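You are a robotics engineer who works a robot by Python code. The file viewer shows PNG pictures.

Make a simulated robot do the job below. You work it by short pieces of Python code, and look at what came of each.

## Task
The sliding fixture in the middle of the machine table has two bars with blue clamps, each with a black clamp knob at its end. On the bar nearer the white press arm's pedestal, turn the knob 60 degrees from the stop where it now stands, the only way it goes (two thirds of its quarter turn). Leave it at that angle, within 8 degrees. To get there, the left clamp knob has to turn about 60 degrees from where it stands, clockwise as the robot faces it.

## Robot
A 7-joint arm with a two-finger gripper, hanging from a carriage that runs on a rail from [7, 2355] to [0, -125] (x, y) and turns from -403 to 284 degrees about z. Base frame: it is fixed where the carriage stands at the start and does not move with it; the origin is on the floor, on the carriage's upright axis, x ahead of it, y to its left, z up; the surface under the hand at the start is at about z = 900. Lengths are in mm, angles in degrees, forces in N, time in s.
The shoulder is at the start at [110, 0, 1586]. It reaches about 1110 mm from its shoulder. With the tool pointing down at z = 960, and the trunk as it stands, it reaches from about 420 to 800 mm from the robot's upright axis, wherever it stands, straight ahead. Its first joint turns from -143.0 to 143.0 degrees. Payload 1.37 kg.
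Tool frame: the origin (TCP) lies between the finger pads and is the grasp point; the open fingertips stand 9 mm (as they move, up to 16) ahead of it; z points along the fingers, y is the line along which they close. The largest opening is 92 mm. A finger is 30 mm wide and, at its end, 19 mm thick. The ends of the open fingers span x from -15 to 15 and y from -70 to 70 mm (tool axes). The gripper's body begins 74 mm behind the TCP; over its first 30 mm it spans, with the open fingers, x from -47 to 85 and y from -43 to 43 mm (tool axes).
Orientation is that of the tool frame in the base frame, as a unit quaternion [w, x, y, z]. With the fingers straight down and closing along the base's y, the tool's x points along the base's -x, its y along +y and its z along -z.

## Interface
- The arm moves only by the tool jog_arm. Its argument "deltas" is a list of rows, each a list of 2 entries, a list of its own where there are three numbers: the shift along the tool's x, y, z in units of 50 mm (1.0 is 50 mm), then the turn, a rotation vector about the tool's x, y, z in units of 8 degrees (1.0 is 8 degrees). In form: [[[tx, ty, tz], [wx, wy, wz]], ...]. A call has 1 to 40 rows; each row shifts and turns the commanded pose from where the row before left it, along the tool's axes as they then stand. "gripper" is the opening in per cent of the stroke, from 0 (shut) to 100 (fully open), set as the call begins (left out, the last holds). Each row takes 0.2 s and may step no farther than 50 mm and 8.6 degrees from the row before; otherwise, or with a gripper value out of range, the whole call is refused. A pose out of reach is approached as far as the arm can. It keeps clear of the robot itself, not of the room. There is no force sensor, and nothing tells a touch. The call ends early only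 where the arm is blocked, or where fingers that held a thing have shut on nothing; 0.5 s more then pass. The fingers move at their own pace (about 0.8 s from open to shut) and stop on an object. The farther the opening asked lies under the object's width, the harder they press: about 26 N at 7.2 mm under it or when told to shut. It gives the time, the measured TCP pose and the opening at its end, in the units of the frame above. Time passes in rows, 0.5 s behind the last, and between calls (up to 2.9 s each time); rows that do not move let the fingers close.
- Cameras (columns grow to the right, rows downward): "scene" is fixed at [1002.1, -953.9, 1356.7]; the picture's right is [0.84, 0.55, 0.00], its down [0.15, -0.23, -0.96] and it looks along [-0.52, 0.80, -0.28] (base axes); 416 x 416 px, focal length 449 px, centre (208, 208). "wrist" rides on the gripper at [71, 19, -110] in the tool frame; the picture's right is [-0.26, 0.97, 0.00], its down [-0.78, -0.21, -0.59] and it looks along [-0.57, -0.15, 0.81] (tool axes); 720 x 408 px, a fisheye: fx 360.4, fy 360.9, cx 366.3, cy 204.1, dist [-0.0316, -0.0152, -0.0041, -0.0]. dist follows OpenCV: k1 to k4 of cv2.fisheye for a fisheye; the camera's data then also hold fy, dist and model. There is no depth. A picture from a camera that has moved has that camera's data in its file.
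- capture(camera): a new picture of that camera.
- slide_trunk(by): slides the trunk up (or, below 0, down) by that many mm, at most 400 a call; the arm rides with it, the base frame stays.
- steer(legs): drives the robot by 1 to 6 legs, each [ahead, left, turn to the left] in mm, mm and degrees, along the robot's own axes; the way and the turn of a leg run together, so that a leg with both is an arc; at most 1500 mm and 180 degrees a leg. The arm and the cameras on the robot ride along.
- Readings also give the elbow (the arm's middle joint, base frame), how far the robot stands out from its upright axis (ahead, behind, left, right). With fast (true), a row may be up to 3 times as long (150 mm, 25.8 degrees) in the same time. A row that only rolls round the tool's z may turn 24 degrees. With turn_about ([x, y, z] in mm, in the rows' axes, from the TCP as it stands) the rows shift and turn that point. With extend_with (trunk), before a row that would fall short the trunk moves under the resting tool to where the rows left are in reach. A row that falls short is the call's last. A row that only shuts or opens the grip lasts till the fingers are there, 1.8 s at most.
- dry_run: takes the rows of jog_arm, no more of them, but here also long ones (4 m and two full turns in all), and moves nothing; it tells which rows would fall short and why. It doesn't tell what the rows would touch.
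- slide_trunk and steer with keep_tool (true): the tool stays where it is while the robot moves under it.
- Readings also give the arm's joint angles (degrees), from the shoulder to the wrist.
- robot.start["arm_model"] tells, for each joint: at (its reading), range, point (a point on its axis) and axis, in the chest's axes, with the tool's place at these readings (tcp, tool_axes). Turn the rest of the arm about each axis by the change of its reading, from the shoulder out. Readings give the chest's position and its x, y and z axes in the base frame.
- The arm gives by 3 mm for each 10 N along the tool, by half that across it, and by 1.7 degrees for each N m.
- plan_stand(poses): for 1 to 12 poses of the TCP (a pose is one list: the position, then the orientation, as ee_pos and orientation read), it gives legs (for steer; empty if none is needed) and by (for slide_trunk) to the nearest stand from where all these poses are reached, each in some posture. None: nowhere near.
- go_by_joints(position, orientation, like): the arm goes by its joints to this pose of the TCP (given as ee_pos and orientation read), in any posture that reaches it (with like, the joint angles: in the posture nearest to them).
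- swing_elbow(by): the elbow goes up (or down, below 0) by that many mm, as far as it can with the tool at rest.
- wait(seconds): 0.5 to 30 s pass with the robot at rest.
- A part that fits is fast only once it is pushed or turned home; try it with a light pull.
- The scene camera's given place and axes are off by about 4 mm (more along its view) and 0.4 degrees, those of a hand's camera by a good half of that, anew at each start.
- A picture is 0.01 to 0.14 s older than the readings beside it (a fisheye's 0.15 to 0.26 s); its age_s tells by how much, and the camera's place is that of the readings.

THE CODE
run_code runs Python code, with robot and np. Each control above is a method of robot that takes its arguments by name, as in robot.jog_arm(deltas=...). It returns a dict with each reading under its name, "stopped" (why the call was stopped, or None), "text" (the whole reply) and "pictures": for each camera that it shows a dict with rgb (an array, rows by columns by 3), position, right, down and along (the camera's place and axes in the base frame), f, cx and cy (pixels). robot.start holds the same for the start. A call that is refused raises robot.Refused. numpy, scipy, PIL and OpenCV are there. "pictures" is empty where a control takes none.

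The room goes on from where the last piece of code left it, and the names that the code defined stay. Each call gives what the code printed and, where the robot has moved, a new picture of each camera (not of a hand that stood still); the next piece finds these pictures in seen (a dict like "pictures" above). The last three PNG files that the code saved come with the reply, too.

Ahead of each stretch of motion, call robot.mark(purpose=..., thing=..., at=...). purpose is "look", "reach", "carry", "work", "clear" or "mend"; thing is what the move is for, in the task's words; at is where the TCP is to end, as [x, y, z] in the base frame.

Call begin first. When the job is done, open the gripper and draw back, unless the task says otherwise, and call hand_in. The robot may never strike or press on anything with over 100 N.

Request:
begin()

```text
The code runs in /workdir/runs/start0.
time_s: 0.0
ee_pos: [441.7, -550.7, 1165.1]
orientation: [0.0, 0.0, 1.0, -0.001]
grip_width: 91.9
joint angles: [110.5, 31.5, -34.3, 1.8, 4.3, -33.0, -41.3]
elbow: [272.8, -400.6, 1444.5]
trunk travel left (down, up): [-418.0, 163.0]
robot x, y, heading: [2.5, 0.0, 0.1]
stands out: [511.0, 140.0, 100.0, 622.0]
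chest position: [0.8, -0.6, 1500.4]
chest axes: [[1.0, 0.0, 0.0], [0.0, 1.0, 0.0], [0.0, 0.0, 1.0]]
at 0 s; pictures: scene, wrist
```

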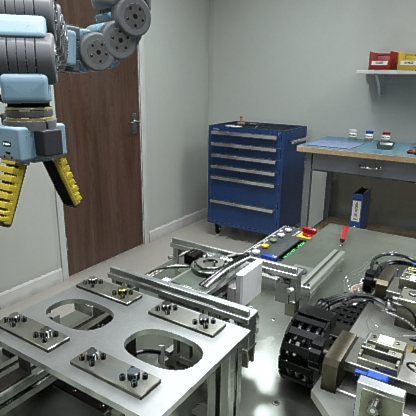

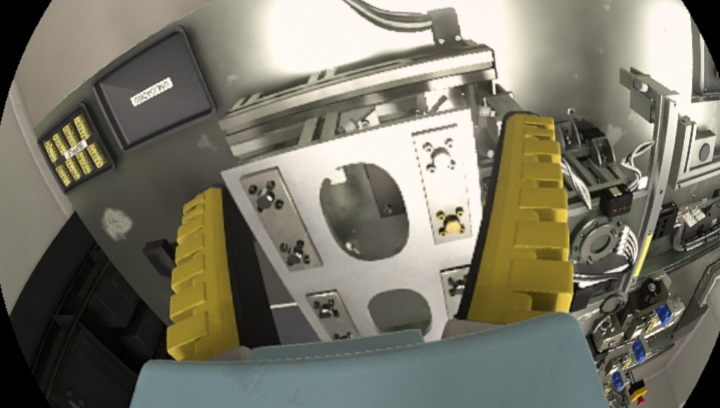

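```python
import cv2, pprint
from PIL import Image
s=robot.start
for k,v in s.items():
    if k!='pictures': print(k, v)
for c,p in s['pictures'].items():
    print(c,{k:v for k,v in p.items() if k!='rgb'})
Image.fromarray(s['pictures']['scene']['rgb']).resize((1248,1248),Image.LANCZOS).save('a.png')
Image.fromarray(s['pictures']['wrist']['rgb']).resize((1800,1020),Image.LANCZOS).save('b.png')
```

```text
stopped None
text time_s: 0.0
ee_pos: [441.7, -550.7, 1165.1]
orientation: [0.0, 0.0, 1.0, -0.001]
grip_width: 91.9
joint angles: [110.5, 31.5, -34.3, 1.8, 4.3, -33.0, -41.3]
elbow: [272.8, -400.6, 1444.5]
trunk travel left (down, up): [-418.0, 163.0]
robot x, y, heading: [2.5, 0.0, 0.1]
stands out: [511.0, 140.0, 100.0, 622.0]
chest position: [0.8, -0.6, 1500.4]
chest axes: [[1.0, 0.0, 0.0], [0.0, 1.0, 0.0], [0.0, 0.0, 1.0]]
time_s 0.0
ee_pos [441.7, -550.7, 1165.1]
orientation [0.0, 0.0, 1.0, -0.001]
grip_width 91.9
joint angles [110.5, 31.5, -34.3, 1.8, 4.3, -33.0, -41.3]
elbow [272.8, -400.6, 1444.5]
trunk travel left (down, up) [-418.0, 163.0]
robot x, y, heading [2.5, 0.0, 0.1]
stands out [511.0, 140.0, 100.0, 622.0]
chest position [0.8, -0.6, 1500.4]
chest axes [[1.0, 0.0, 0.0], [0.0, 1.0, 0.0], [0.0, 0.0, 1.0]]
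arm_model {'at': [110.45, 31.54, -34.26, 1.8, 4.35, -32.96, -41.35], 'range': [[-141.0, 141.0], [-24.0, 37.0], [-36.0, 36.0], [-17.0, 37.0], [-164.0, 164.0], [-39.0, 39.0], [-172.0, 172.0]], 'point': [[110.0, 0.0, 85.0], [76.3, -90.4, -89.0], [68.9, -220.1, -78.9], [271.9, -400.8, -58.1], [322.4, -445.3, -47.6], [442.2, -550.6, -123.2], [442.2, -550.6, -183.2]], 'axis': [[0.0, 0.0, -1.0], [-2.8109, 1.0483, 0.0], [-0.0563, -0.1511, -1.9935], [-2.6693, -2.964, 0.3], [0.7419, -0.6525, 0.1542], [-1.9813, -2.2526, 0.0002], [-0.0003, 0.0002, -1.0]], 'slides': [False, False, False, False, False, False, False], 'tcp': [442.1, -550.6, -336.2], 'tool_axes': [[-1.0, -0.0002, 0.0003], [-0.0002, 1.0, 0.0002], [-0.0003, 0.0002, -1.0]]}
scene {'position': array([1002.1, -953.9, 1356.7]), 'right': array([0.8381, 0.5456, 0.    ]), 'down': array([ 0.1519, -0.2333, -0.9605]), 'along': array([-0.524 ,  0.8049, -0.2783]), 'f': 448.8, 'cx': 208.0, 'cy': 208.0, 'age_s': 0.082}
wrist {'position': array([ 371.6, -530.7, 1275.9]), 'right': array([0.2613, 0.9652, 0.0021]), 'down': array([ 0.7793, -0.2122,  0.5896]), 'along': array([ 0.5696, -0.1525, -0.8077]), 'f': 360.4, 'cx': 366.3, 'cy': 204.1, 'fy': 360.9, 'dist': array([-0.0316, -0.0152, -0.0041, -0.    ]), 'model': 'fisheye', 'age_s': 0.158}
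at 0 s; pictures: a.png, b.png
```

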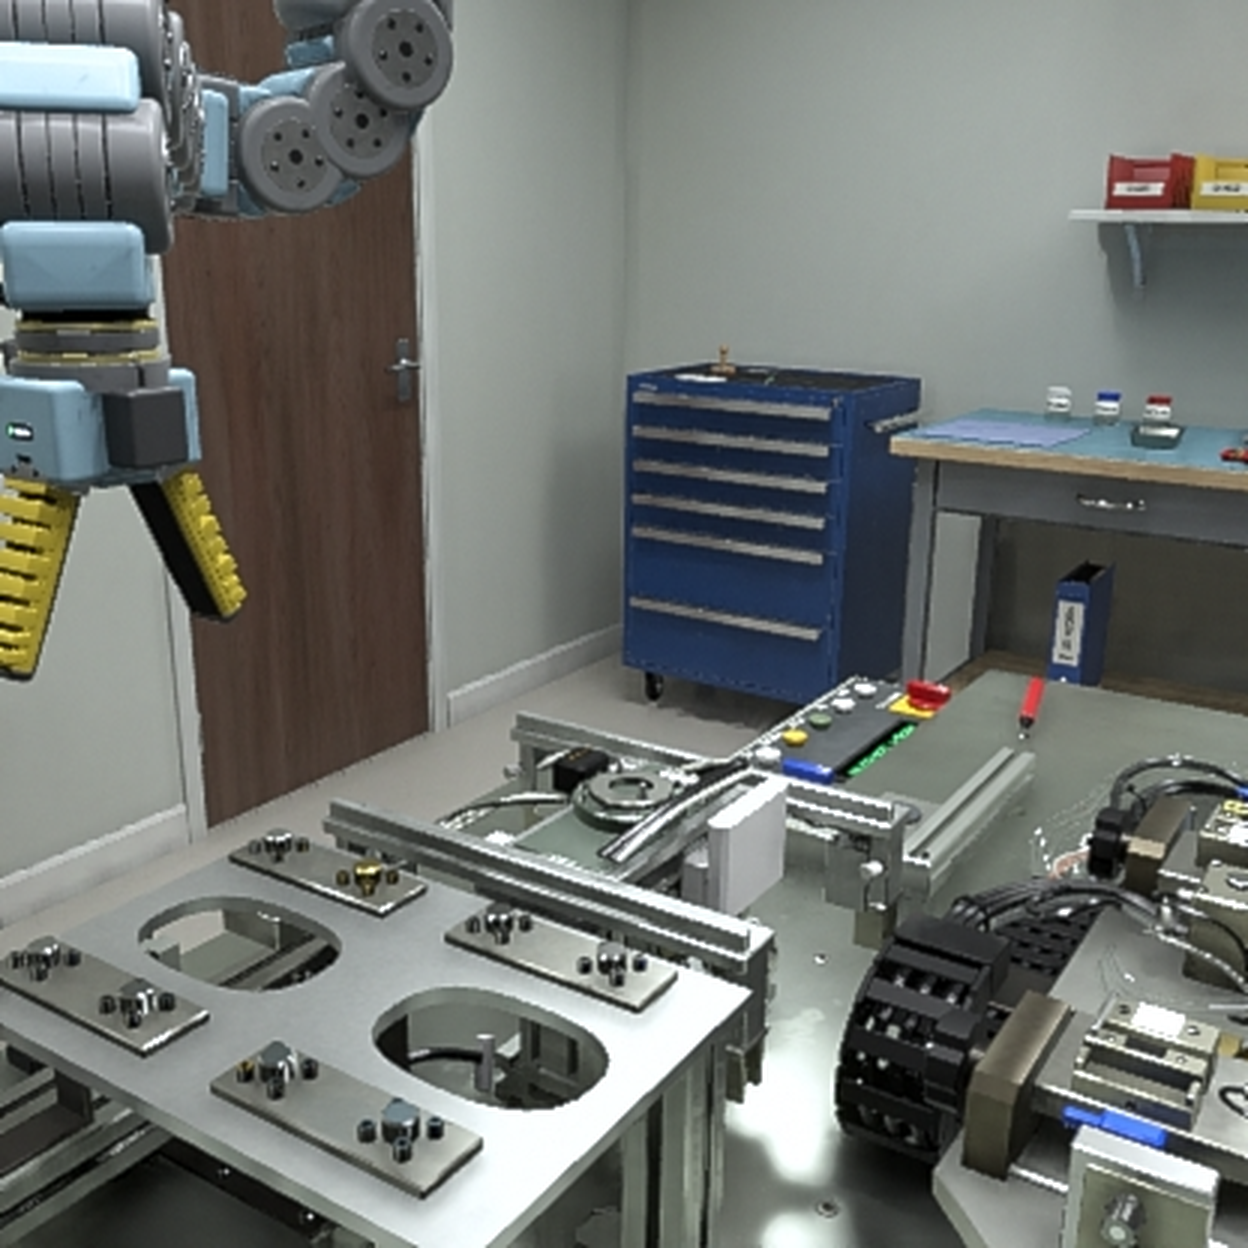

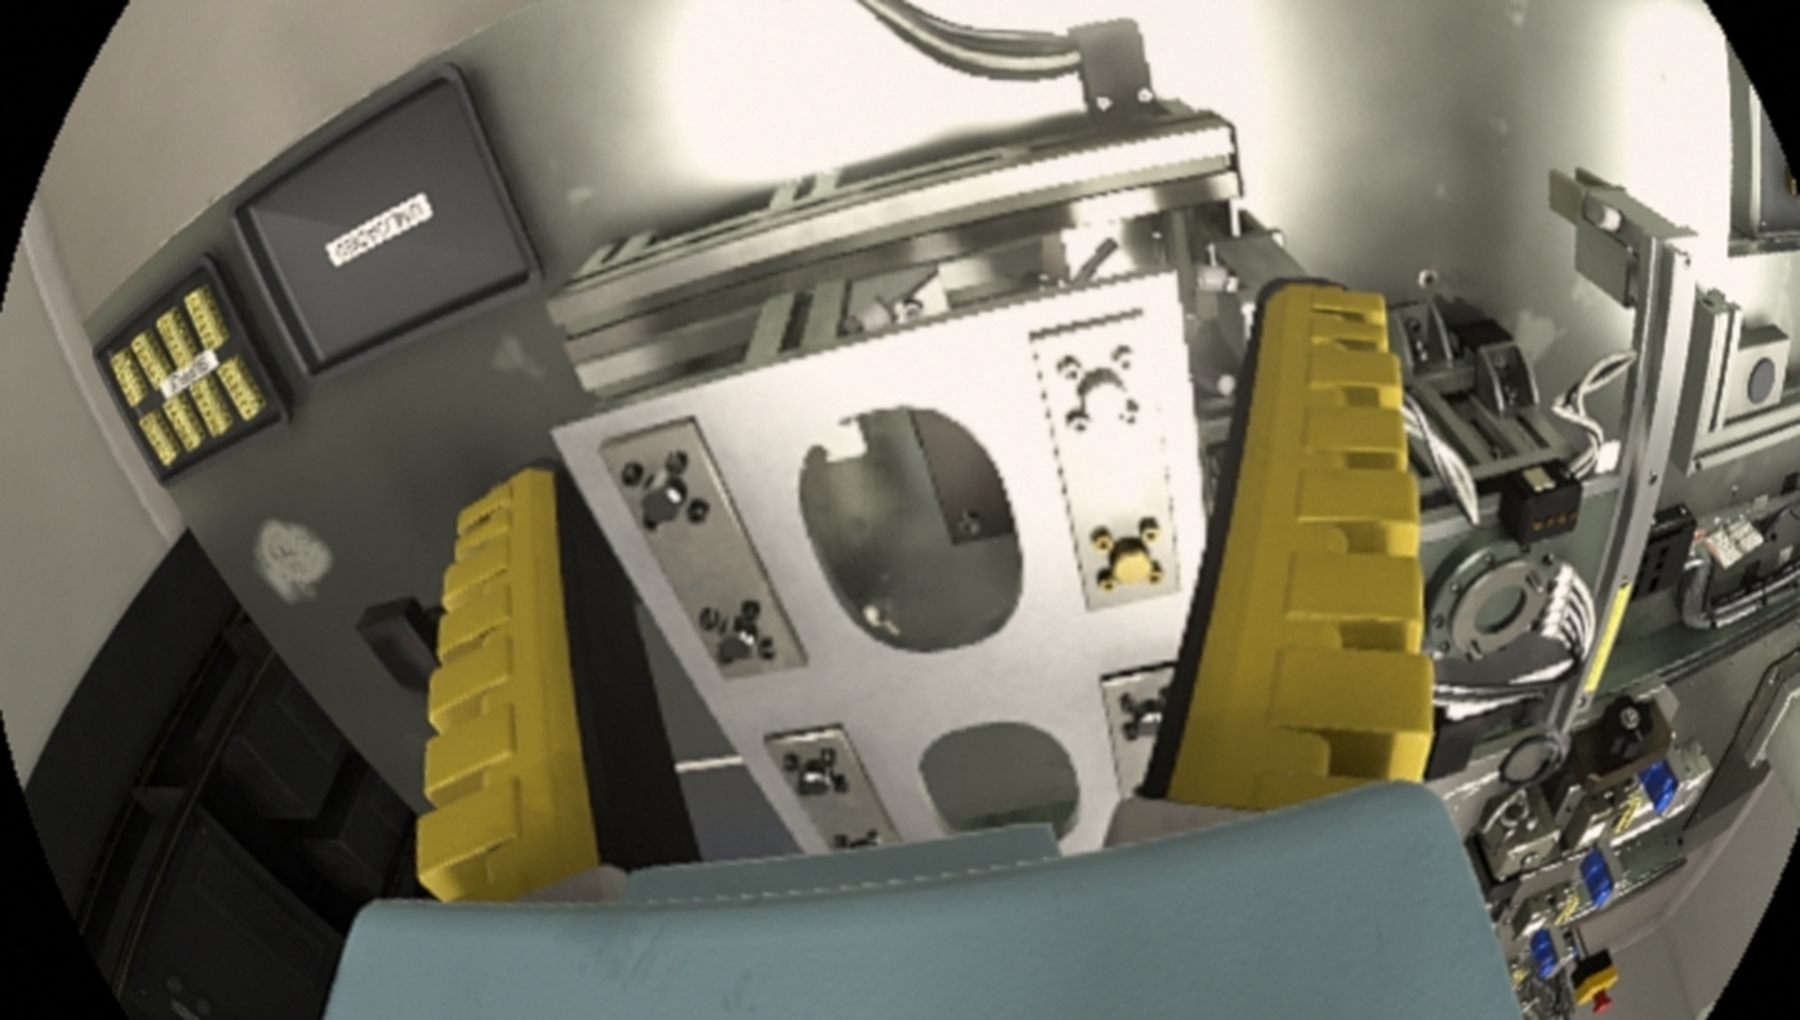

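```python
from scipy.spatial.transform import Rotation as Rot
def camR(p): return np.stack([p['right'],p['down'],p['along']],1)
def ray(p,u,v):
    if p.get('model')=='fisheye':
        K=np.array([[p['f'],0,p['cx']],[0,p['fy'],p['cy']],[0,0,1.]])
        x=(u-p['cx'])/p['f']; y=(v-p['cy'])/p['fy']; td=np.hypot(x,y); k=p['dist']
        t=td
        for i in range(30):
            t=t-(t*(1+k[0]*t**2+k[1]*t**4+k[2]*t**6+k[3]*t**8)-td)/(1+3*k[0]*t**2+5*k[1]*t**4+7*k[2]*t**6)
        d=np.array([np.sin(t)*x/max(td,1e-9),np.sin(t)*y/max(td,1e-9),np.cos(t)])
    else:
        d=np.array([(u-p['cx'])/p['f'],(v-p['cy'])/p['f'],1.]); d/=np.linalg.norm(d)
    d=camR(p)@d
    return np.array(p['position'],float), d/np.linalg.norm(d)
def proj(p,X):
    X=np.asarray(X,float); c=(X-p['position'])@camR(p)
    if p.get('model')=='fisheye':
        r=np.hypot(c[...,0],c[...,1]); t=np.arctan2(r,c[...,2]); k=p['dist']
        td=t*(1+k[0]*t**2+k[1]*t**4+k[2]*t**6+k[3]*t**8)
        r=np.maximum(r,1e-9)
        return np.stack([p['cx']+p['f']*td*c[...,0]/r,p['cy']+p['fy']*td*c[...,1]/r],-1)
    return np.stack([p['cx']+p['f']*c[...,0]/c[...,2],p['cy']+p['f']*c[...,1]/c[...,2]],-1)
def atz(p,u,v,z):
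    o,d=ray(p,u,v); return o+d*(z-o[2])/d[2]
def tri(rs):
    A=np.zeros((3,3));b=np.zeros(3)
    for o,d in rs:
        M=np.eye(3)-np.outer(d,d);A+=M;b+=M@o
    X=np.linalg.solve(A,b)
    return X,[float(np.linalg.norm(np.cross(X-o,d))) for o,d in rs]
def virt(p,along,fov=50,n=1000,up=(0,0,1)):
    a=np.array(along,float);a/=np.linalg.norm(a)
    r=np.cross(a,up);r/=np.linalg.norm(r);d=np.cross(a,r)
    f=n/2/np.tan(np.radians(fov/2))
    u,v=np.meshgrid(np.arange(n),np.arange(n))
    D=a+((u-n/2)/f)[...,None]*r+((v-n/2)/f)[...,None]*d
    m=proj(p,p['position']+D*1000).astype(np.float32)
    im=cv2.remap(p['rgb'],m[...,0],m[...,1],cv2.INTER_CUBIC)
    return dict(rgb=im,position=p['position'],right=r,down=d,along=a,f=f,cx=n/2,cy=n/2)
def save(im,name): Image.fromarray(im).save(name)
w0=s['pictures']['wrist']; sc0=s['pictures']['scene']
v=virt(w0,ray(w0,640,290)[1],60); save(v['rgb'],'a.png')
for uv in [(650,288),(663,313),(638,352),(617,380),(610,305)]:
    print(uv,ray(w0,*uv)[1],atz(w0,*uv,900),atz(w0,*uv,1000))
for uv in [(372,376),(365,340),(310,340),(250,330),(345,230),(275,402)]:
    print(uv,atz(sc0,*uv,900),atz(sc0,*uv,1000))
Image.fromarray(sc0['rgb'][216:,216:]).resize((1200,1200),Image.LANCZOS).save('b.png')
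print(tri([ray(w0,452,226),ray(sc0,122.5,290)]))
print(tri([ray(w0,441,158),ray(sc0,93,280)]))
print(tri([ray(w0,599,242),ray(sc0,210,263)]))
```

```text
(650, 288) [ 0.73026908  0.54829682 -0.40752628] [1045.19618015  -24.95402522  900.        ] [ 866.0006015  -159.49671603 1000.        ]
(663, 313) [ 0.75468613  0.56589323 -0.33198449] [1226.11736465  110.05059897  900.        ] [ 998.79164913  -60.40712888 1000.        ]
(638, 352) [ 0.82608805  0.48467294 -0.28752509] [1451.59790936  102.94402663  900.        ] [1164.28801062  -65.62315258 1000.        ]
(617, 380) [ 0.8725128   0.41861627 -0.25195603] [1673.32540931   93.84491344  900.        ] [1327.02974309  -72.30164507 1000.        ]
(610, 305) [ 0.78433672  0.44054357 -0.43673478] [1046.68287197 -151.52175358  900.        ] [ 867.09179137 -252.39385957 1000.        ]
(372, 376) [ 886.90820389 -297.36642921  900.        ] [ 912.13084372 -441.12241143 1000.        ]
(365, 340) [ 850.51442654 -198.85869067  900.        ] [ 883.705925   -364.18413611 1000.        ]
(310, 340) [ 766.8716023  -253.30985986  900.        ] [ 818.37771084 -406.71256189 1000.        ]
(250, 330) [ 659.80578173 -282.86959839  900.        ] [ 734.75524927 -429.79983741 1000.        ]
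(345, 230) [636.1643465  393.55014809 900.        ] [ 716.29039281   98.50960767 1000.        ]
(275, 402) [ 782.65561804 -436.60355191  900.        ] [ 830.70562504 -549.87187862 1000.        ]
(array([ 565.22363224, -512.69352189, 1054.79306087]), [2.2391286904742516, 2.2391286904742906])
(array([ 501.71653551, -512.1306415 , 1053.94984347]), [1.7371874881785432, 1.7371874881784934])
(array([ 625.00121532, -366.04081422, 1060.3813731 ]), [2.465738293972164, 2.465738293972204])
at 0 s; pictures: a.png, b.png
```

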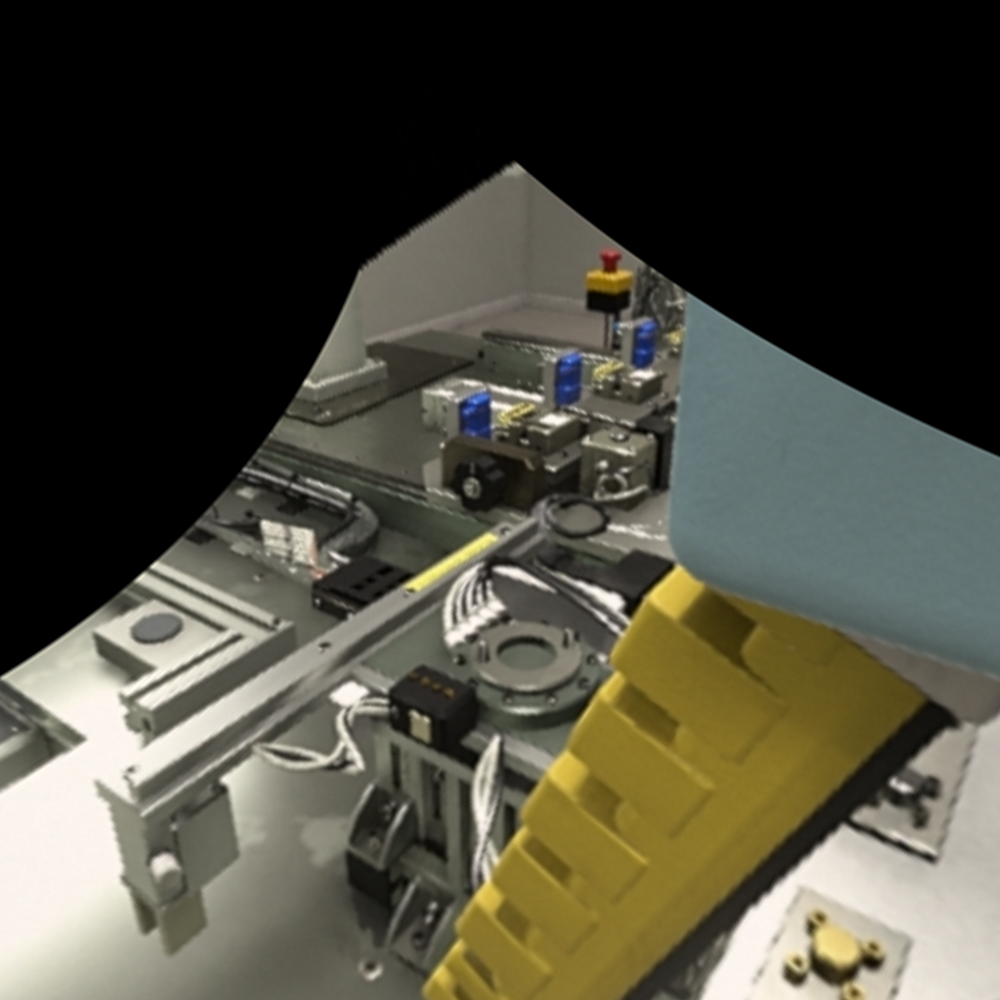

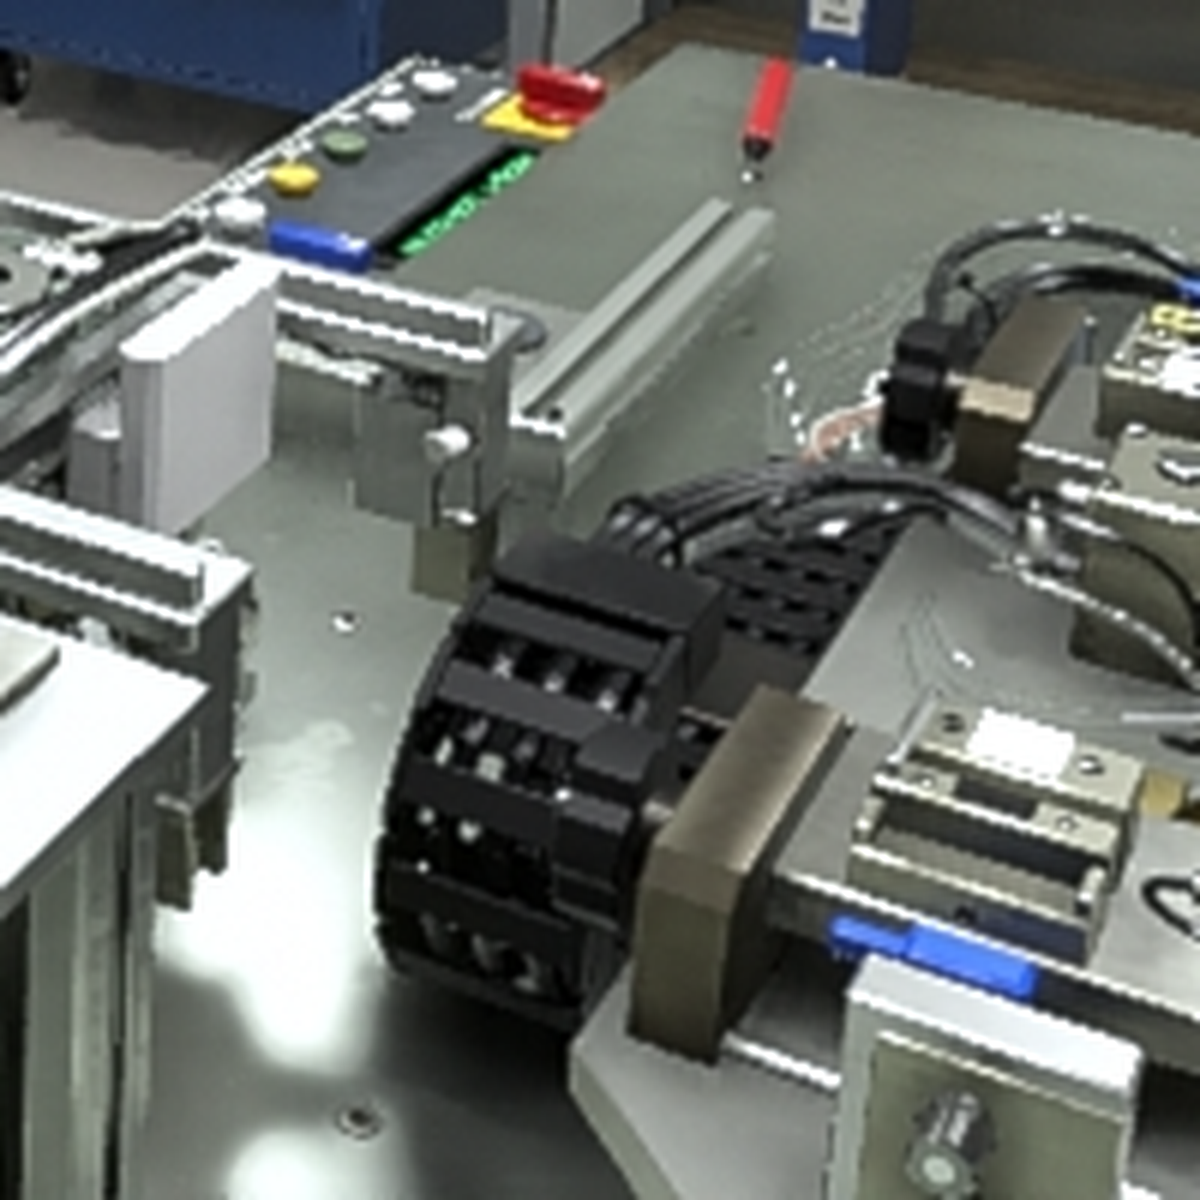

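```python
X,e=tri([ray(w0,650,289),ray(sc0,368.5,281)]);print(X,e)
v=virt(w0,X-w0['position'],16); save(v['rgb'],'a.png'); v0=v
v=virt(sc0,X-sc0['position'],16); save(v['rgb'],'b.png'); v1=v
```

```text
[ 842.45594323 -179.47978531 1011.15772766] [3.9150260784232844, 3.915026078423536]
at 0 s; pictures: a.png, b.png
```

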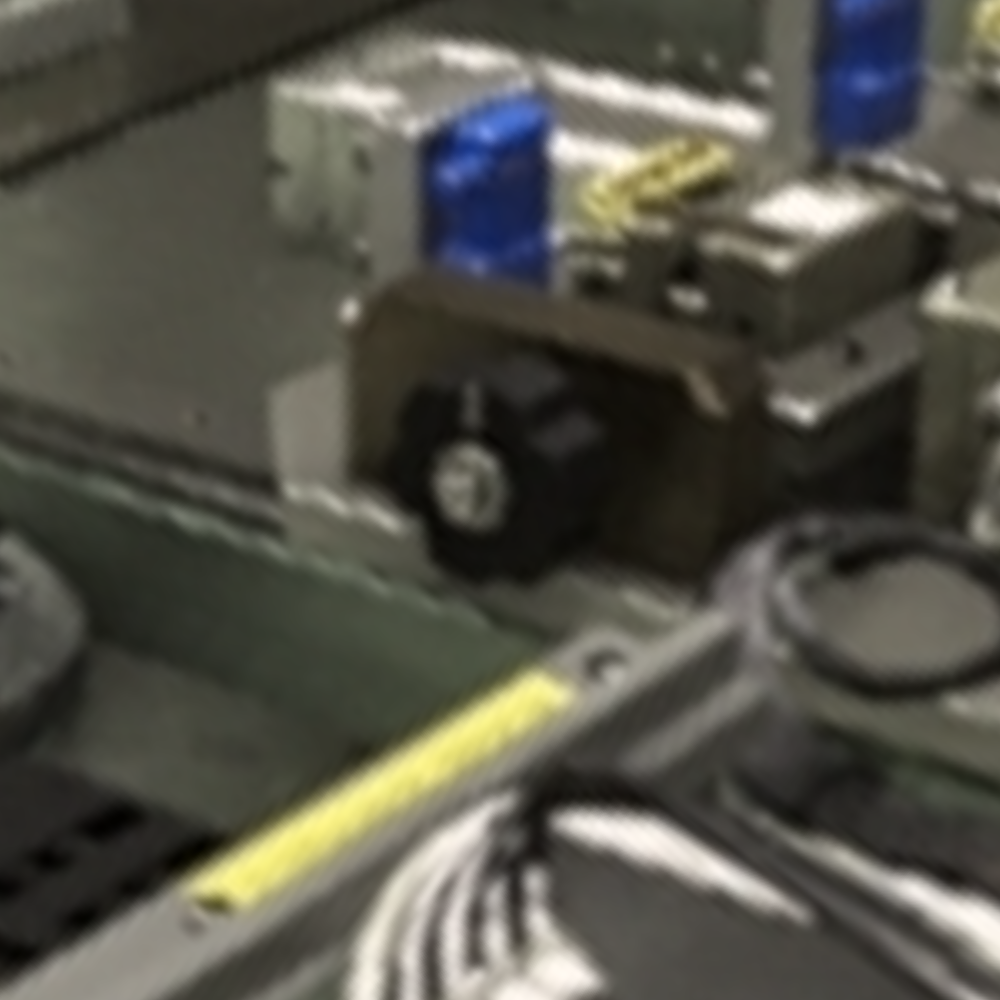

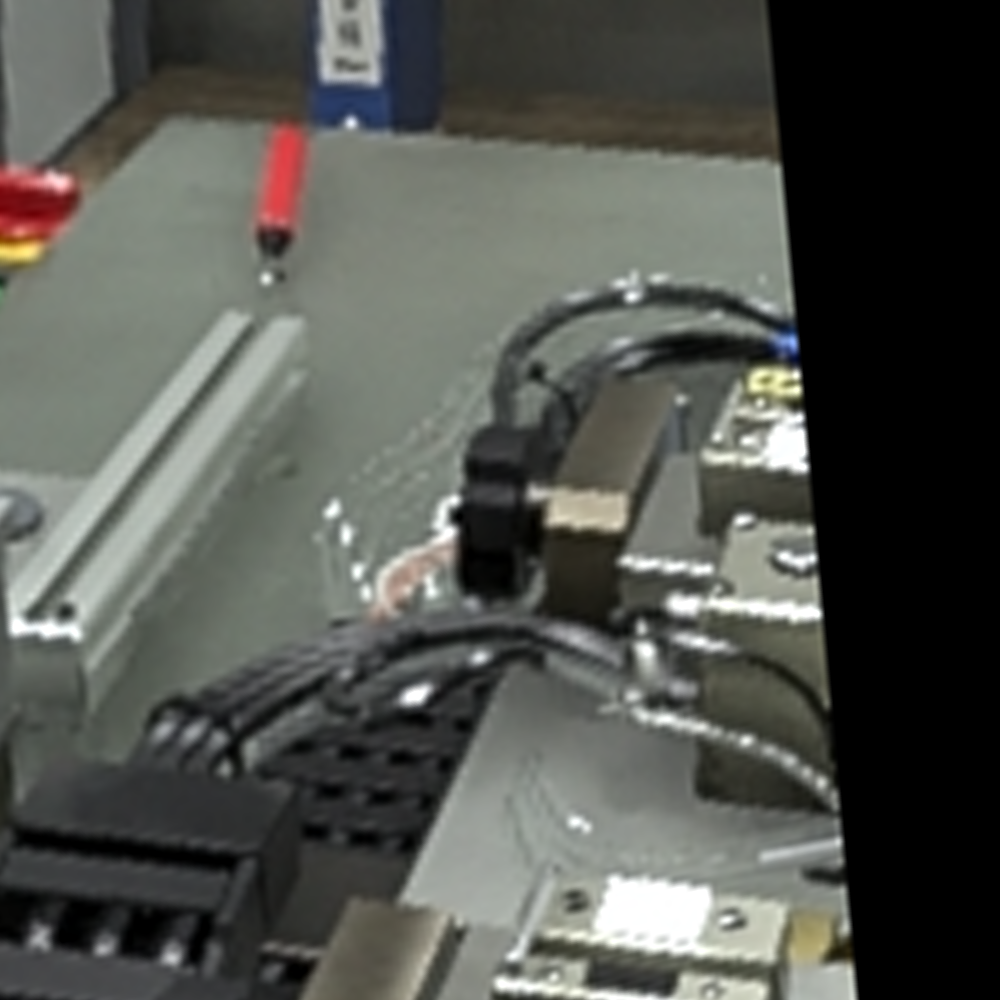

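```python
print('face centre',tri([ray(v0,468,487),ray(v1,455,517)]))
print('beam -x end',tri([ray(w0,670,97),ray(sc0,174,240)]))
print('beam +x end',tri([ray(w0,630,284),ray(sc0,298,269)]))
print('profile end',tri([ray(w0,679,185),ray(sc0,305,286)]))
print('disc',tri([ray(w0,704,152),ray(sc0,301,271)]))
for uv in [(305,286),(340,251),(273,320),(275,402),(345,230),(309,230),(250,290)]:
    print(uv,atz(sc0,*uv,900).round(),atz(sc0,*uv,930).round(),atz(sc0,*uv,960).round())
Image.fromarray(w0['rgb'][30:330,520:]).resize((1000,1500),Image.LANCZOS).save('a.png')
Image.fromarray(sc0['rgb'][210:340,140:350]).resize((1680,1040),Image.LANCZOS).save('b.png')
```

```text
face centre (array([ 832.96377279, -181.06773304, 1012.02146076]), [5.2228436482857825, 5.22284364828595])
beam -x end (array([ 487.61869248, -285.40394526, 1048.6673952 ]), [2.2532231572332897, 2.2532231572333585])
beam +x end (array([ 746.0396405 , -277.40601037, 1045.95920512]), [2.4441380295848503, 2.444138029585168])
profile end (array([ 700.64571261, -106.52614982,  936.13756641]), [6.453707041382463, 6.453707041382472])
disc (array([658.87643568, -27.27021163, 927.63360132]), [3.145254079093384, 3.145254079093435])
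(305, 286) [677. -49. 900.] [ 699. -108.  930.] [ 720. -168.  960.]
(340, 251) [678. 209. 900.] [699. 133. 930.] [720.  56. 960.]
(273, 320) [ 681. -226.  900.] [ 702. -274.  930.] [ 723. -322.  960.]
(275, 402) [ 783. -437.  900.] [ 797. -471.  930.] [ 811. -505.  960.]
(345, 230) [636. 394. 900.] [660. 305. 930.] [684. 217. 960.]
(309, 230) [542. 332. 900.] [572. 248. 930.] [602. 163. 960.]
(250, 290) [ 582. -135.  900.] [ 609. -189.  930.] [ 637. -243.  960.]
at 0 s; pictures: a.png, b.png
```

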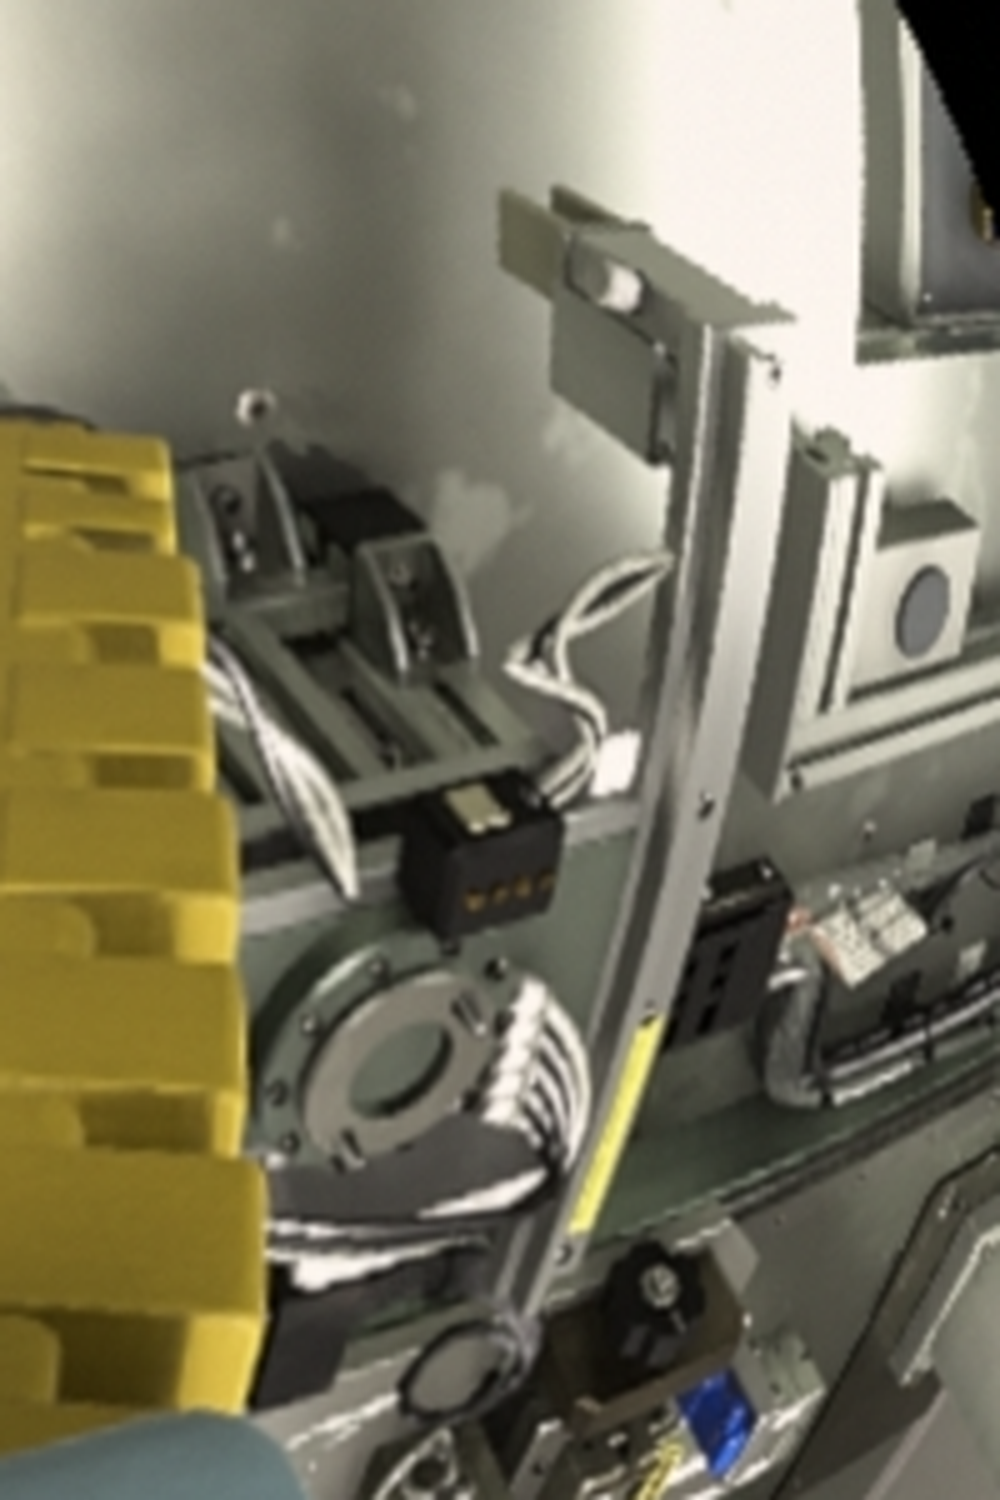

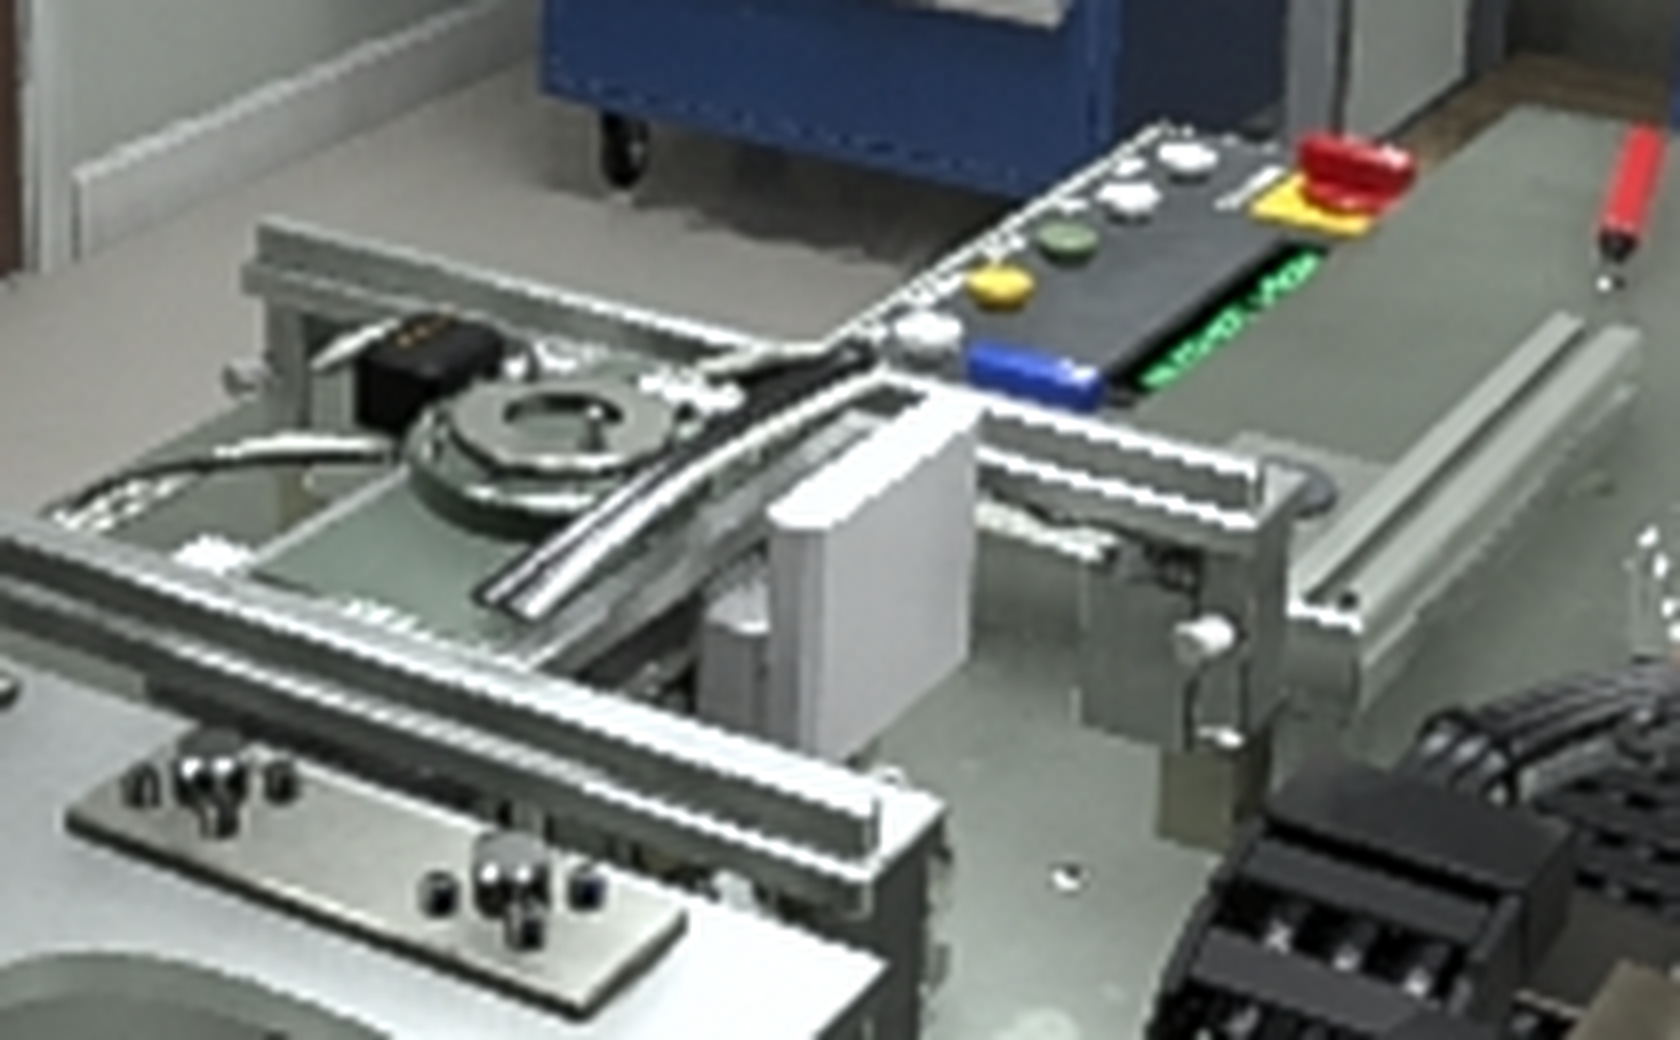

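```python
def q2R(q): return Rot.from_quat([q[1],q[2],q[3],q[0]]).as_matrix()
def R2q(R):
    q=Rot.from_matrix(R).as_quat(); return [float(q[3]),float(q[0]),float(q[1]),float(q[2])]
def Rt(roll,pitch=0,yaw=0):
    R0=np.array([[0,0,1.],[0,-1,0],[1,0,0]]) # cols: x up, y=-Y, z=+X
    return Rot.from_euler('z',yaw,degrees=True).as_matrix()@Rot.from_euler('y',pitch,degrees=True).as_matrix()@R0@Rot.from_euler('z',roll,degrees=True).as_matrix()
def rows_from(poses):
    out=[]
    for (p0,R0),(p1,R1) in zip(poses[:-1],poses[1:]):
        out.append([list(map(float,R0.T@(np.array(p1)-p0)/50)),list(map(float,Rot.from_matrix(R0.T@R1).as_rotvec(degrees=True)/8))])
    return out
def seg(p0,R0,p1,R1,mm=40,deg=7.5,n=None):
    p0=np.array(p0,float);p1=np.array(p1,float)
    rv=Rot.from_matrix(R0.T@R1).as_rotvec()
    if n is None: n=int(max(1,np.ceil(np.linalg.norm(p1-p0)/mm),np.ceil(np.degrees(np.linalg.norm(rv))/deg)))
    return [(p0+(p1-p0)*i/n,R0@Rot.from_rotvec(rv*i/n).as_matrix()) for i in range(1,n+1)]
P0=np.array(s['ee_pos']);R0=q2R(s['orientation'])
for roll in (-60,-90,-120):
    poses=[(P0,R0),(np.array([720,-185,1130.]),Rt(roll,30)),(np.array([790,-180,1010.]),Rt(roll,0)),(np.array([838,-180,1010.]),Rt(roll,0)),(np.array([838,-180,1010.]),Rt(roll+65,0))]
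    r=robot.dry_run(deltas=rows_from(poses)); print(roll,r['text'], [k for k in r])
    print(robot.plan_stand(poses=[list(map(float,p))+R2q(R) for p,R in poses[1:]])['text'])
```

```text
-60 would fall short: row 1, 2 (row 1: joint 3, 6 at its end (1 is at the shoulder); short by 339.0 mm and 94.0 degrees; another posture of the arm reaches the last pose; with extend_with the robot looks for a place from which the rows are in reach) ['stopped', 'text', 'would fall short', 'pictures']
legs: []
by: -200.0
-90 would fall short: row 1, 2 (row 1: joint 3, 6 at its end (1 is at the shoulder); short by 378.0 mm and 85.0 degrees; another posture of the arm reaches the last pose; with extend_with the robot looks for a place from which the rows are in reach) ['stopped', 'text', 'would fall short', 'pictures']
legs: []
by: -200.0
-120 would fall short: row 1, 2, 3 (row 1: joint 3, 6 at its end (1 is at the shoulder); short by 410.0 mm and 74.0 degrees; another posture of the arm reaches the last pose; with extend_with the robot looks for a place from which the rows are in reach) ['stopped', 'text', 'would fall short', 'pictures']
legs: []
by: -200.0
at 0 s; pictures: scene, wrist
```

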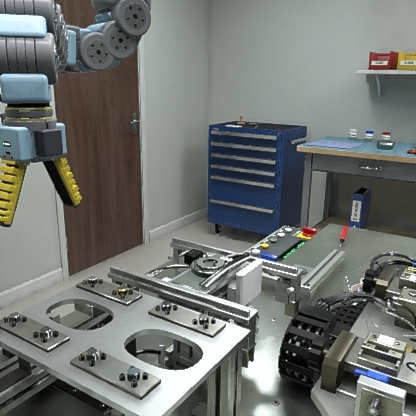

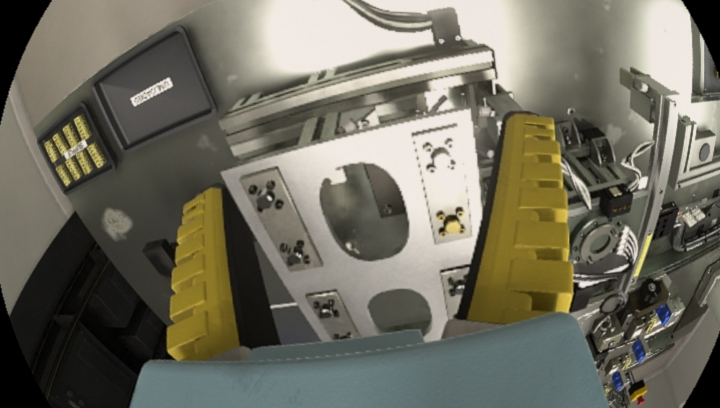

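```python
from scipy.optimize import least_squares
am=s['arm_model'];AT=np.array(am['at']);RG=np.array(am['range']);PT=np.array(am['point']);AX=np.array(am['axis'])
CH=np.array(s['chest position'])
def rv2R(v):
    return cv2.Rodrigues(np.asarray(v,float))[0]
def fk(q,dz=0,dy=0,hd=0):
    R=rv2R([0,0,np.radians(hd)]);t=CH+[0,dy,dz];pts=[]
    for i in range(7):
        pts.append(R@PT[i]+t)
        Ri=rv2R(AX[i]*np.radians(q[i]-AT[i]))
        t=t+R@(PT[i]-Ri@PT[i]);R=R@Ri
    return R@np.array(am['tcp'])+t,R@np.array(am['tool_axes']).T,np.array(pts)
def ik(p,R,q0,dz=0,dy=0,hd=0,w=0.02):
    G=np.linalg.norm(AX,axis=1)
    def f(q):
        pp,RR,_=fk(q,dz,dy,hd)
        return np.r_[pp-p,300*cv2.Rodrigues(R.T@RR)[0].ravel(),w*G*(q-q0)]
    r=least_squares(f,np.clip(q0,RG[:,0]+.01,RG[:,1]-.01),bounds=(RG[:,0],RG[:,1]),max_nfev=60)
    return r.x,np.linalg.norm(r.fun[:6])
np.set_printoptions(suppress=True,precision=1,linewidth=160)
print(fk(np.zeros(7)))
rng=np.random.default_rng(0)
for dz in (0,-100,-200,-300):
    print('dz',dz)
    for k in range(14):
        q0=rng.uniform(RG[:,0],RG[:,1]) if k else AT
        q,e=ik(np.array([838,-180,1010.]),Rt(-30),q0,dz)
        if e<1.5: print(k,q,round(e,1),fk(q,dz)[2][[1,2,3,5]].round().tolist())
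```

```text
(array([120.8,  37.7, 587.6]), array([[-1.,  0., -0.],
       [ 0.,  1., -0.],
       [ 0., -0., -1.]]), array([[ 110.8,   -0.6, 1585.4],
       [ 207.3,   -0.6, 1411.4],
       [ 207.3,   37.8, 1286.9],
       [ 220.2,   37.8, 1014.6],
       [ 220.2,   37.7,  946.5],
       [ 120.9,   37.7,  800.6],
       [ 120.9,   37.7,  740.6]]))
dz 0
0 [ 59.7  10.7 -15.2  -1.3 128.5 -17.  -24.4] 0.0 [[159.0, -84.0, 1411.0], [226.0, -122.0, 1306.0], [413.0, -170.0, 1114.0], [625.0, -180.0, 1010.0]]
1 [ 43.2  18.8 -14.4  -2.7 -28.9  13.2 156.8] 0.1 [[181.0, -67.0, 1411.0], [283.0, -110.0, 1343.0], [523.0, -155.0, 1221.0], [625.0, -180.0, 1010.0]]
2 [  28.2   11.4   -8.8   10.9  -71.7    6.1 -154.4] 0.0 [[196.0, -46.0, 1411.0], [276.0, -45.0, 1309.0], [453.0, -47.0, 1102.0], [625.0, -180.0, 1010.0]]
3 [  14.7   12.    -0.2   11.1  -57.7    5.8 -153.8] 0.0 [[204.0, -25.0, 1411.0], [285.0, -7.0, 1311.0], [450.0, -48.0, 1098.0], [625.0, -180.0, 1010.0]]
5 [  24.5   11.6   -6.5   11.1  -68.7    6.  -153.5] 0.1 [[199.0, -41.0, 1411.0], [279.0, -35.0, 1309.0], [452.0, -46.0, 1099.0], [625.0, -180.0, 1010.0]]
6 [   7.8   12.4    4.4   10.4  -47.5    6.  -156.7] 0.1 [[206.0, -14.0, 1411.0], [286.0, 14.0, 1312.0], [452.0, -51.0, 1106.0], [625.0, -180.0, 1010.0]]
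7 [  26.9   11.5   -8.    11.   -70.7    6.1 -154.1] 0.0 [[197.0, -44.0, 1411.0], [277.0, -42.0, 1309.0], [453.0, -46.0, 1100.0], [625.0, -180.0, 1010.0]]
8 [  38.5   11.   -15.     9.9  -77.3    6.5 -159.8] 0.0 [[186.0, -61.0, 1411.0], [263.0, -73.0, 1307.0], [457.0, -53.0, 1116.0], [625.0, -180.0, 1010.0]]
10 [ 17.3  11.3   6.8   3.6 147.7 -17.    4. ] 0.0 [[203.0, -29.0, 1411.0], [281.0, -13.0, 1308.0], [413.0, -122.0, 1096.0], [625.0, -180.0, 1010.0]]
11 [ 41.2  10.4  -5.6   4.8 127.6 -15.3   0.4] 0.1 [[183.0, -64.0, 1411.0], [257.0, -78.0, 1305.0], [405.0, -137.0, 1084.0], [625.0, -180.0, 1010.0]]
12 [  23.    11.7   -5.6   11.2  -67.3    5.9 -153.3] 0.1 [[200.0, -38.0, 1411.0], [280.0, -31.0, 1309.0], [451.0, -46.0, 1098.0], [625.0, -180.0, 1010.0]]
13 [  18.9   11.8   -2.9   11.2  -63.     5.8 -153.1] 0.1 [[202.0, -32.0, 1411.0], [283.0, -19.0, 1310.0], [450.0, -47.0, 1097.0], [625.0, -180.0, 1010.0]]
dz -100
0 [ 82.    5.4 -27.    5.2  73.2 -11.7  11.9] 0.0 [[124.0, -96.0, 1311.0], [167.0, -125.0, 1192.0], [393.0, -152.0, 1042.0], [625.0, -180.0, 1010.0]]
1 [ 49.2   8.6 -12.6  19.2  52.8 -15.   79.4] 0.1 [[174.0, -74.0, 1311.0], [238.0, -89.0, 1199.0], [404.0, -103.0, 983.0], [625.0, -180.0, 1010.0]]
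2 [ 84.2   7.5 -27.8  -3.3 118.3 -12.3 -38.2] 0.0 [[121.0, -97.0, 1311.0], [164.0, -140.0, 1196.0], [394.0, -187.0, 1059.0], [625.0, -180.0, 1010.0]]
3 [ -11.5   21.8   18.3   -3.3  -32.    14.7 -170.3] 0.0 [[205.0, 19.0, 1311.0], [308.0, 79.0, 1259.0], [541.0, -39.0, 1180.0], [625.0, -180.0, 1010.0]]
4 [19.5 11.2 10.4 16.4 88.7 -9.9 81.3] 0.0 [[202.0, -33.0, 1311.0], [279.0, -20.0, 1208.0], [390.0, -161.0, 1003.0], [625.0, -180.0, 1010.0]]
5 [ -15.1   11.4   19.    11.7  -47.5    3.3 -131.9] 0.0 [[204.0, 25.0, 1311.0], [261.0, 80.0, 1208.0], [431.0, -48.0, 1038.0], [625.0, -180.0, 1010.0]]
6 [ 78.6   4.2 -27.3  10.5  52.6 -14.   35.8] 0.0 [[130.0, -95.0, 1311.0], [173.0, -114.0, 1190.0], [400.0, -116.0, 1039.0], [625.0, -180.0, 1010.0]]
7 [ 15.1  11.1  12.9  13.4 111.3 -10.   60. ] 0.1 [[204.0, -26.0, 1311.0], [280.0, -7.0, 1208.0], [390.0, -159.0, 1010.0], [625.0, -180.0, 1010.0]]
8 [ -10.1   22.2   17.6   -3.9  -32.    15.1 -172. ] 0.0 [[206.0, 16.0, 1311.0], [312.0, 74.0, 1262.0], [545.0, -43.0, 1185.0], [625.0, -180.0, 1010.0]]
9 [ 80.5   4.3 -27.5   8.9  56.7 -13.3  29.7] 0.1 [[127.0, -96.0, 1311.0], [169.0, -117.0, 1190.0], [397.0, -127.0, 1041.0], [625.0, -180.0, 1010.0]]
10 [-16.   20.1  26.6 -12.1 149.5 -27.6   1.4] 0.0 [[204.0, 26.0, 1311.0], [297.0, 93.0, 1250.0], [500.0, -76.0, 1181.0], [625.0, -180.0, 1010.0]]
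11 [ 29.2  10.6   2.6  19.7  63.3 -12.1  97.1] 0.1 [[195.0, -48.0, 1311.0], [271.0, -46.0, 1206.0], [394.0, -143.0, 982.0], [625.0, -180.0, 1010.0]]
12 [ 49.    8.6 -12.5  19.2  52.8 -15.   79.7] 0.1 [[174.0, -73.0, 1311.0], [239.0, -89.0, 1199.0], [403.0, -103.0, 983.0], [625.0, -180.0, 1010.0]]
13 [ -18.8   11.8   21.4   10.3  -38.6    4.2 -138.2] 0.0 [[202.0, 31.0, 1311.0], [258.0, 90.0, 1210.0], [438.0, -44.0, 1055.0], [625.0, -180.0, 1010.0]]
dz -200
0 [ 96.2   3.9 -35.7   1.7  57.4  -7.9  14.4] 0.0 [[100.0, -97.0, 1211.0], [136.0, -126.0, 1089.0], [389.0, -183.0, 1007.0], [625.0, -180.0, 1010.0]]
1 [  2.4  30.   12.1 -12.  -34.   17.8 172. ] 0.0 [[207.0, -5.0, 1211.0], [333.0, 29.0, 1211.0], [577.0, -94.0, 1224.0], [625.0, -180.0, 1010.0]]
2 [  5.5  30.2  10.  -12.5 -32.1  18.  170. ] 0.0 [[207.0, -10.0, 1211.0], [334.0, 16.0, 1213.0], [580.0, -101.0, 1228.0], [625.0, -180.0, 1010.0]]
3 [ -0.2  12.   25.8  20.7  60.2 -10.6 139.5] 0.0 [[207.0, -0.0, 1211.0], [280.0, 38.0, 1111.0], [391.0, -175.0, 981.0], [625.0, -180.0, 1010.0]]
4 [ 22.2  12.2   7.   25.8  39.6 -17.2 135.7] 0.0 [[200.0, -37.0, 1211.0], [283.0, -30.0, 1112.0], [414.0, -154.0, 907.0], [625.0, -180.0, 1010.0]]
5 [ 36.4  11.2  -6.7  26.1  33.3 -19.9 119. ] 0.0 [[188.0, -58.0, 1211.0], [267.0, -68.0, 1108.0], [431.0, -111.0, 895.0], [625.0, -180.0, 1010.0]]
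7 [ 96.6   3.6 -36.    2.1  52.8  -8.1  18.3] 0.1 [[100.0, -96.0, 1211.0], [135.0, -124.0, 1089.0], [389.0, -182.0, 1009.0], [625.0, -180.0, 1010.0]]
8 [-26.7  23.2  36.  -11.4 137.2 -25.1   9.5] 0.0 [[197.0, 43.0, 1211.0], [284.0, 130.0, 1168.0], [475.0, -64.0, 1150.0], [625.0, -180.0, 1010.0]]
10 [-13.1  28.   31.1 -17.  130.5 -27.2 -12. ] 0.0 [[205.0, 21.0, 1211.0], [317.0, 87.0, 1198.0], [495.0, -119.0, 1197.0], [625.0, -180.0, 1010.0]]
11 [ 59.2   6.9 -27.   23.   23.8 -21.   84.5] 0.0 [[160.0, -83.0, 1211.0], [216.0, -101.0, 1095.0], [440.0, -47.0, 949.0], [625.0, -180.0, 1010.0]]
12 [  22.4   12.3   -5.9   16.4 -135.     7.2  -82.7] 0.0 [[200.0, -37.0, 1211.0], [284.0, -30.0, 1112.0], [462.0, -44.0, 906.0], [625.0, -180.0, 1010.0]]
13 [ -14.9   27.7   22.4   -7.5  -42.8   15.5 -172. ] 0.0 [[204.0, 24.0, 1211.0], [314.0, 93.0, 1197.0], [550.0, -42.0, 1186.0], [625.0, -180.0, 1010.0]]
dz -300
1 [ -0.4  14.6  28.6  23.7  52.7 -15.5 156. ] 0.0 [[207.0, 0.0, 1111.0], [293.0, 39.0, 1021.0], [406.0, -189.0, 924.0], [625.0, -180.0, 1010.0]]
3 [  41.6   13.3  -22.    16.5 -164.    10.6  -76.2] 0.0 [[183.0, -65.0, 1111.0], [268.0, -89.0, 1016.0], [495.0, -38.0, 874.0], [625.0, -180.0, 1010.0]]
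4 [  3.1  14.8  25.8  24.9  49.1 -16.7 157. ] 0.2 [[207.0, -6.0, 1111.0], [296.0, 28.0, 1022.0], [412.0, -192.0, 910.0], [625.0, -180.0, 1010.0]]
5 [-10.9  14.   36.   18.4  74.2 -12.  138.4] 0.1 [[206.0, 18.0, 1111.0], [280.0, 71.0, 1019.0], [394.0, -171.0, 965.0], [625.0, -180.0, 1010.0]]
7 [ 30.4  35.5  -9.7 -16.4 -14.9  17.3 164.8] 0.0 [[194.0, -49.0, 1111.0], [316.0, -77.0, 1147.0], [571.0, -121.0, 1232.0], [625.0, -180.0, 1010.0]]
9 [ 47.7  12.2 -22.7  27.7  13.9 -25.7 110.8] 0.0 [[176.0, -72.0, 1111.0], [254.0, -101.0, 1011.0], [481.0, -62.0, 865.0], [625.0, -180.0, 1010.0]]
10 [  30.    14.7  -11.5   17.7 -155.9   11.1  -67.4] 0.0 [[194.0, -49.0, 1111.0], [288.0, -59.0, 1022.0], [501.0, -58.0, 851.0], [625.0, -180.0, 1010.0]]
at 0 s; pictures: none, as the robot has not moved
```

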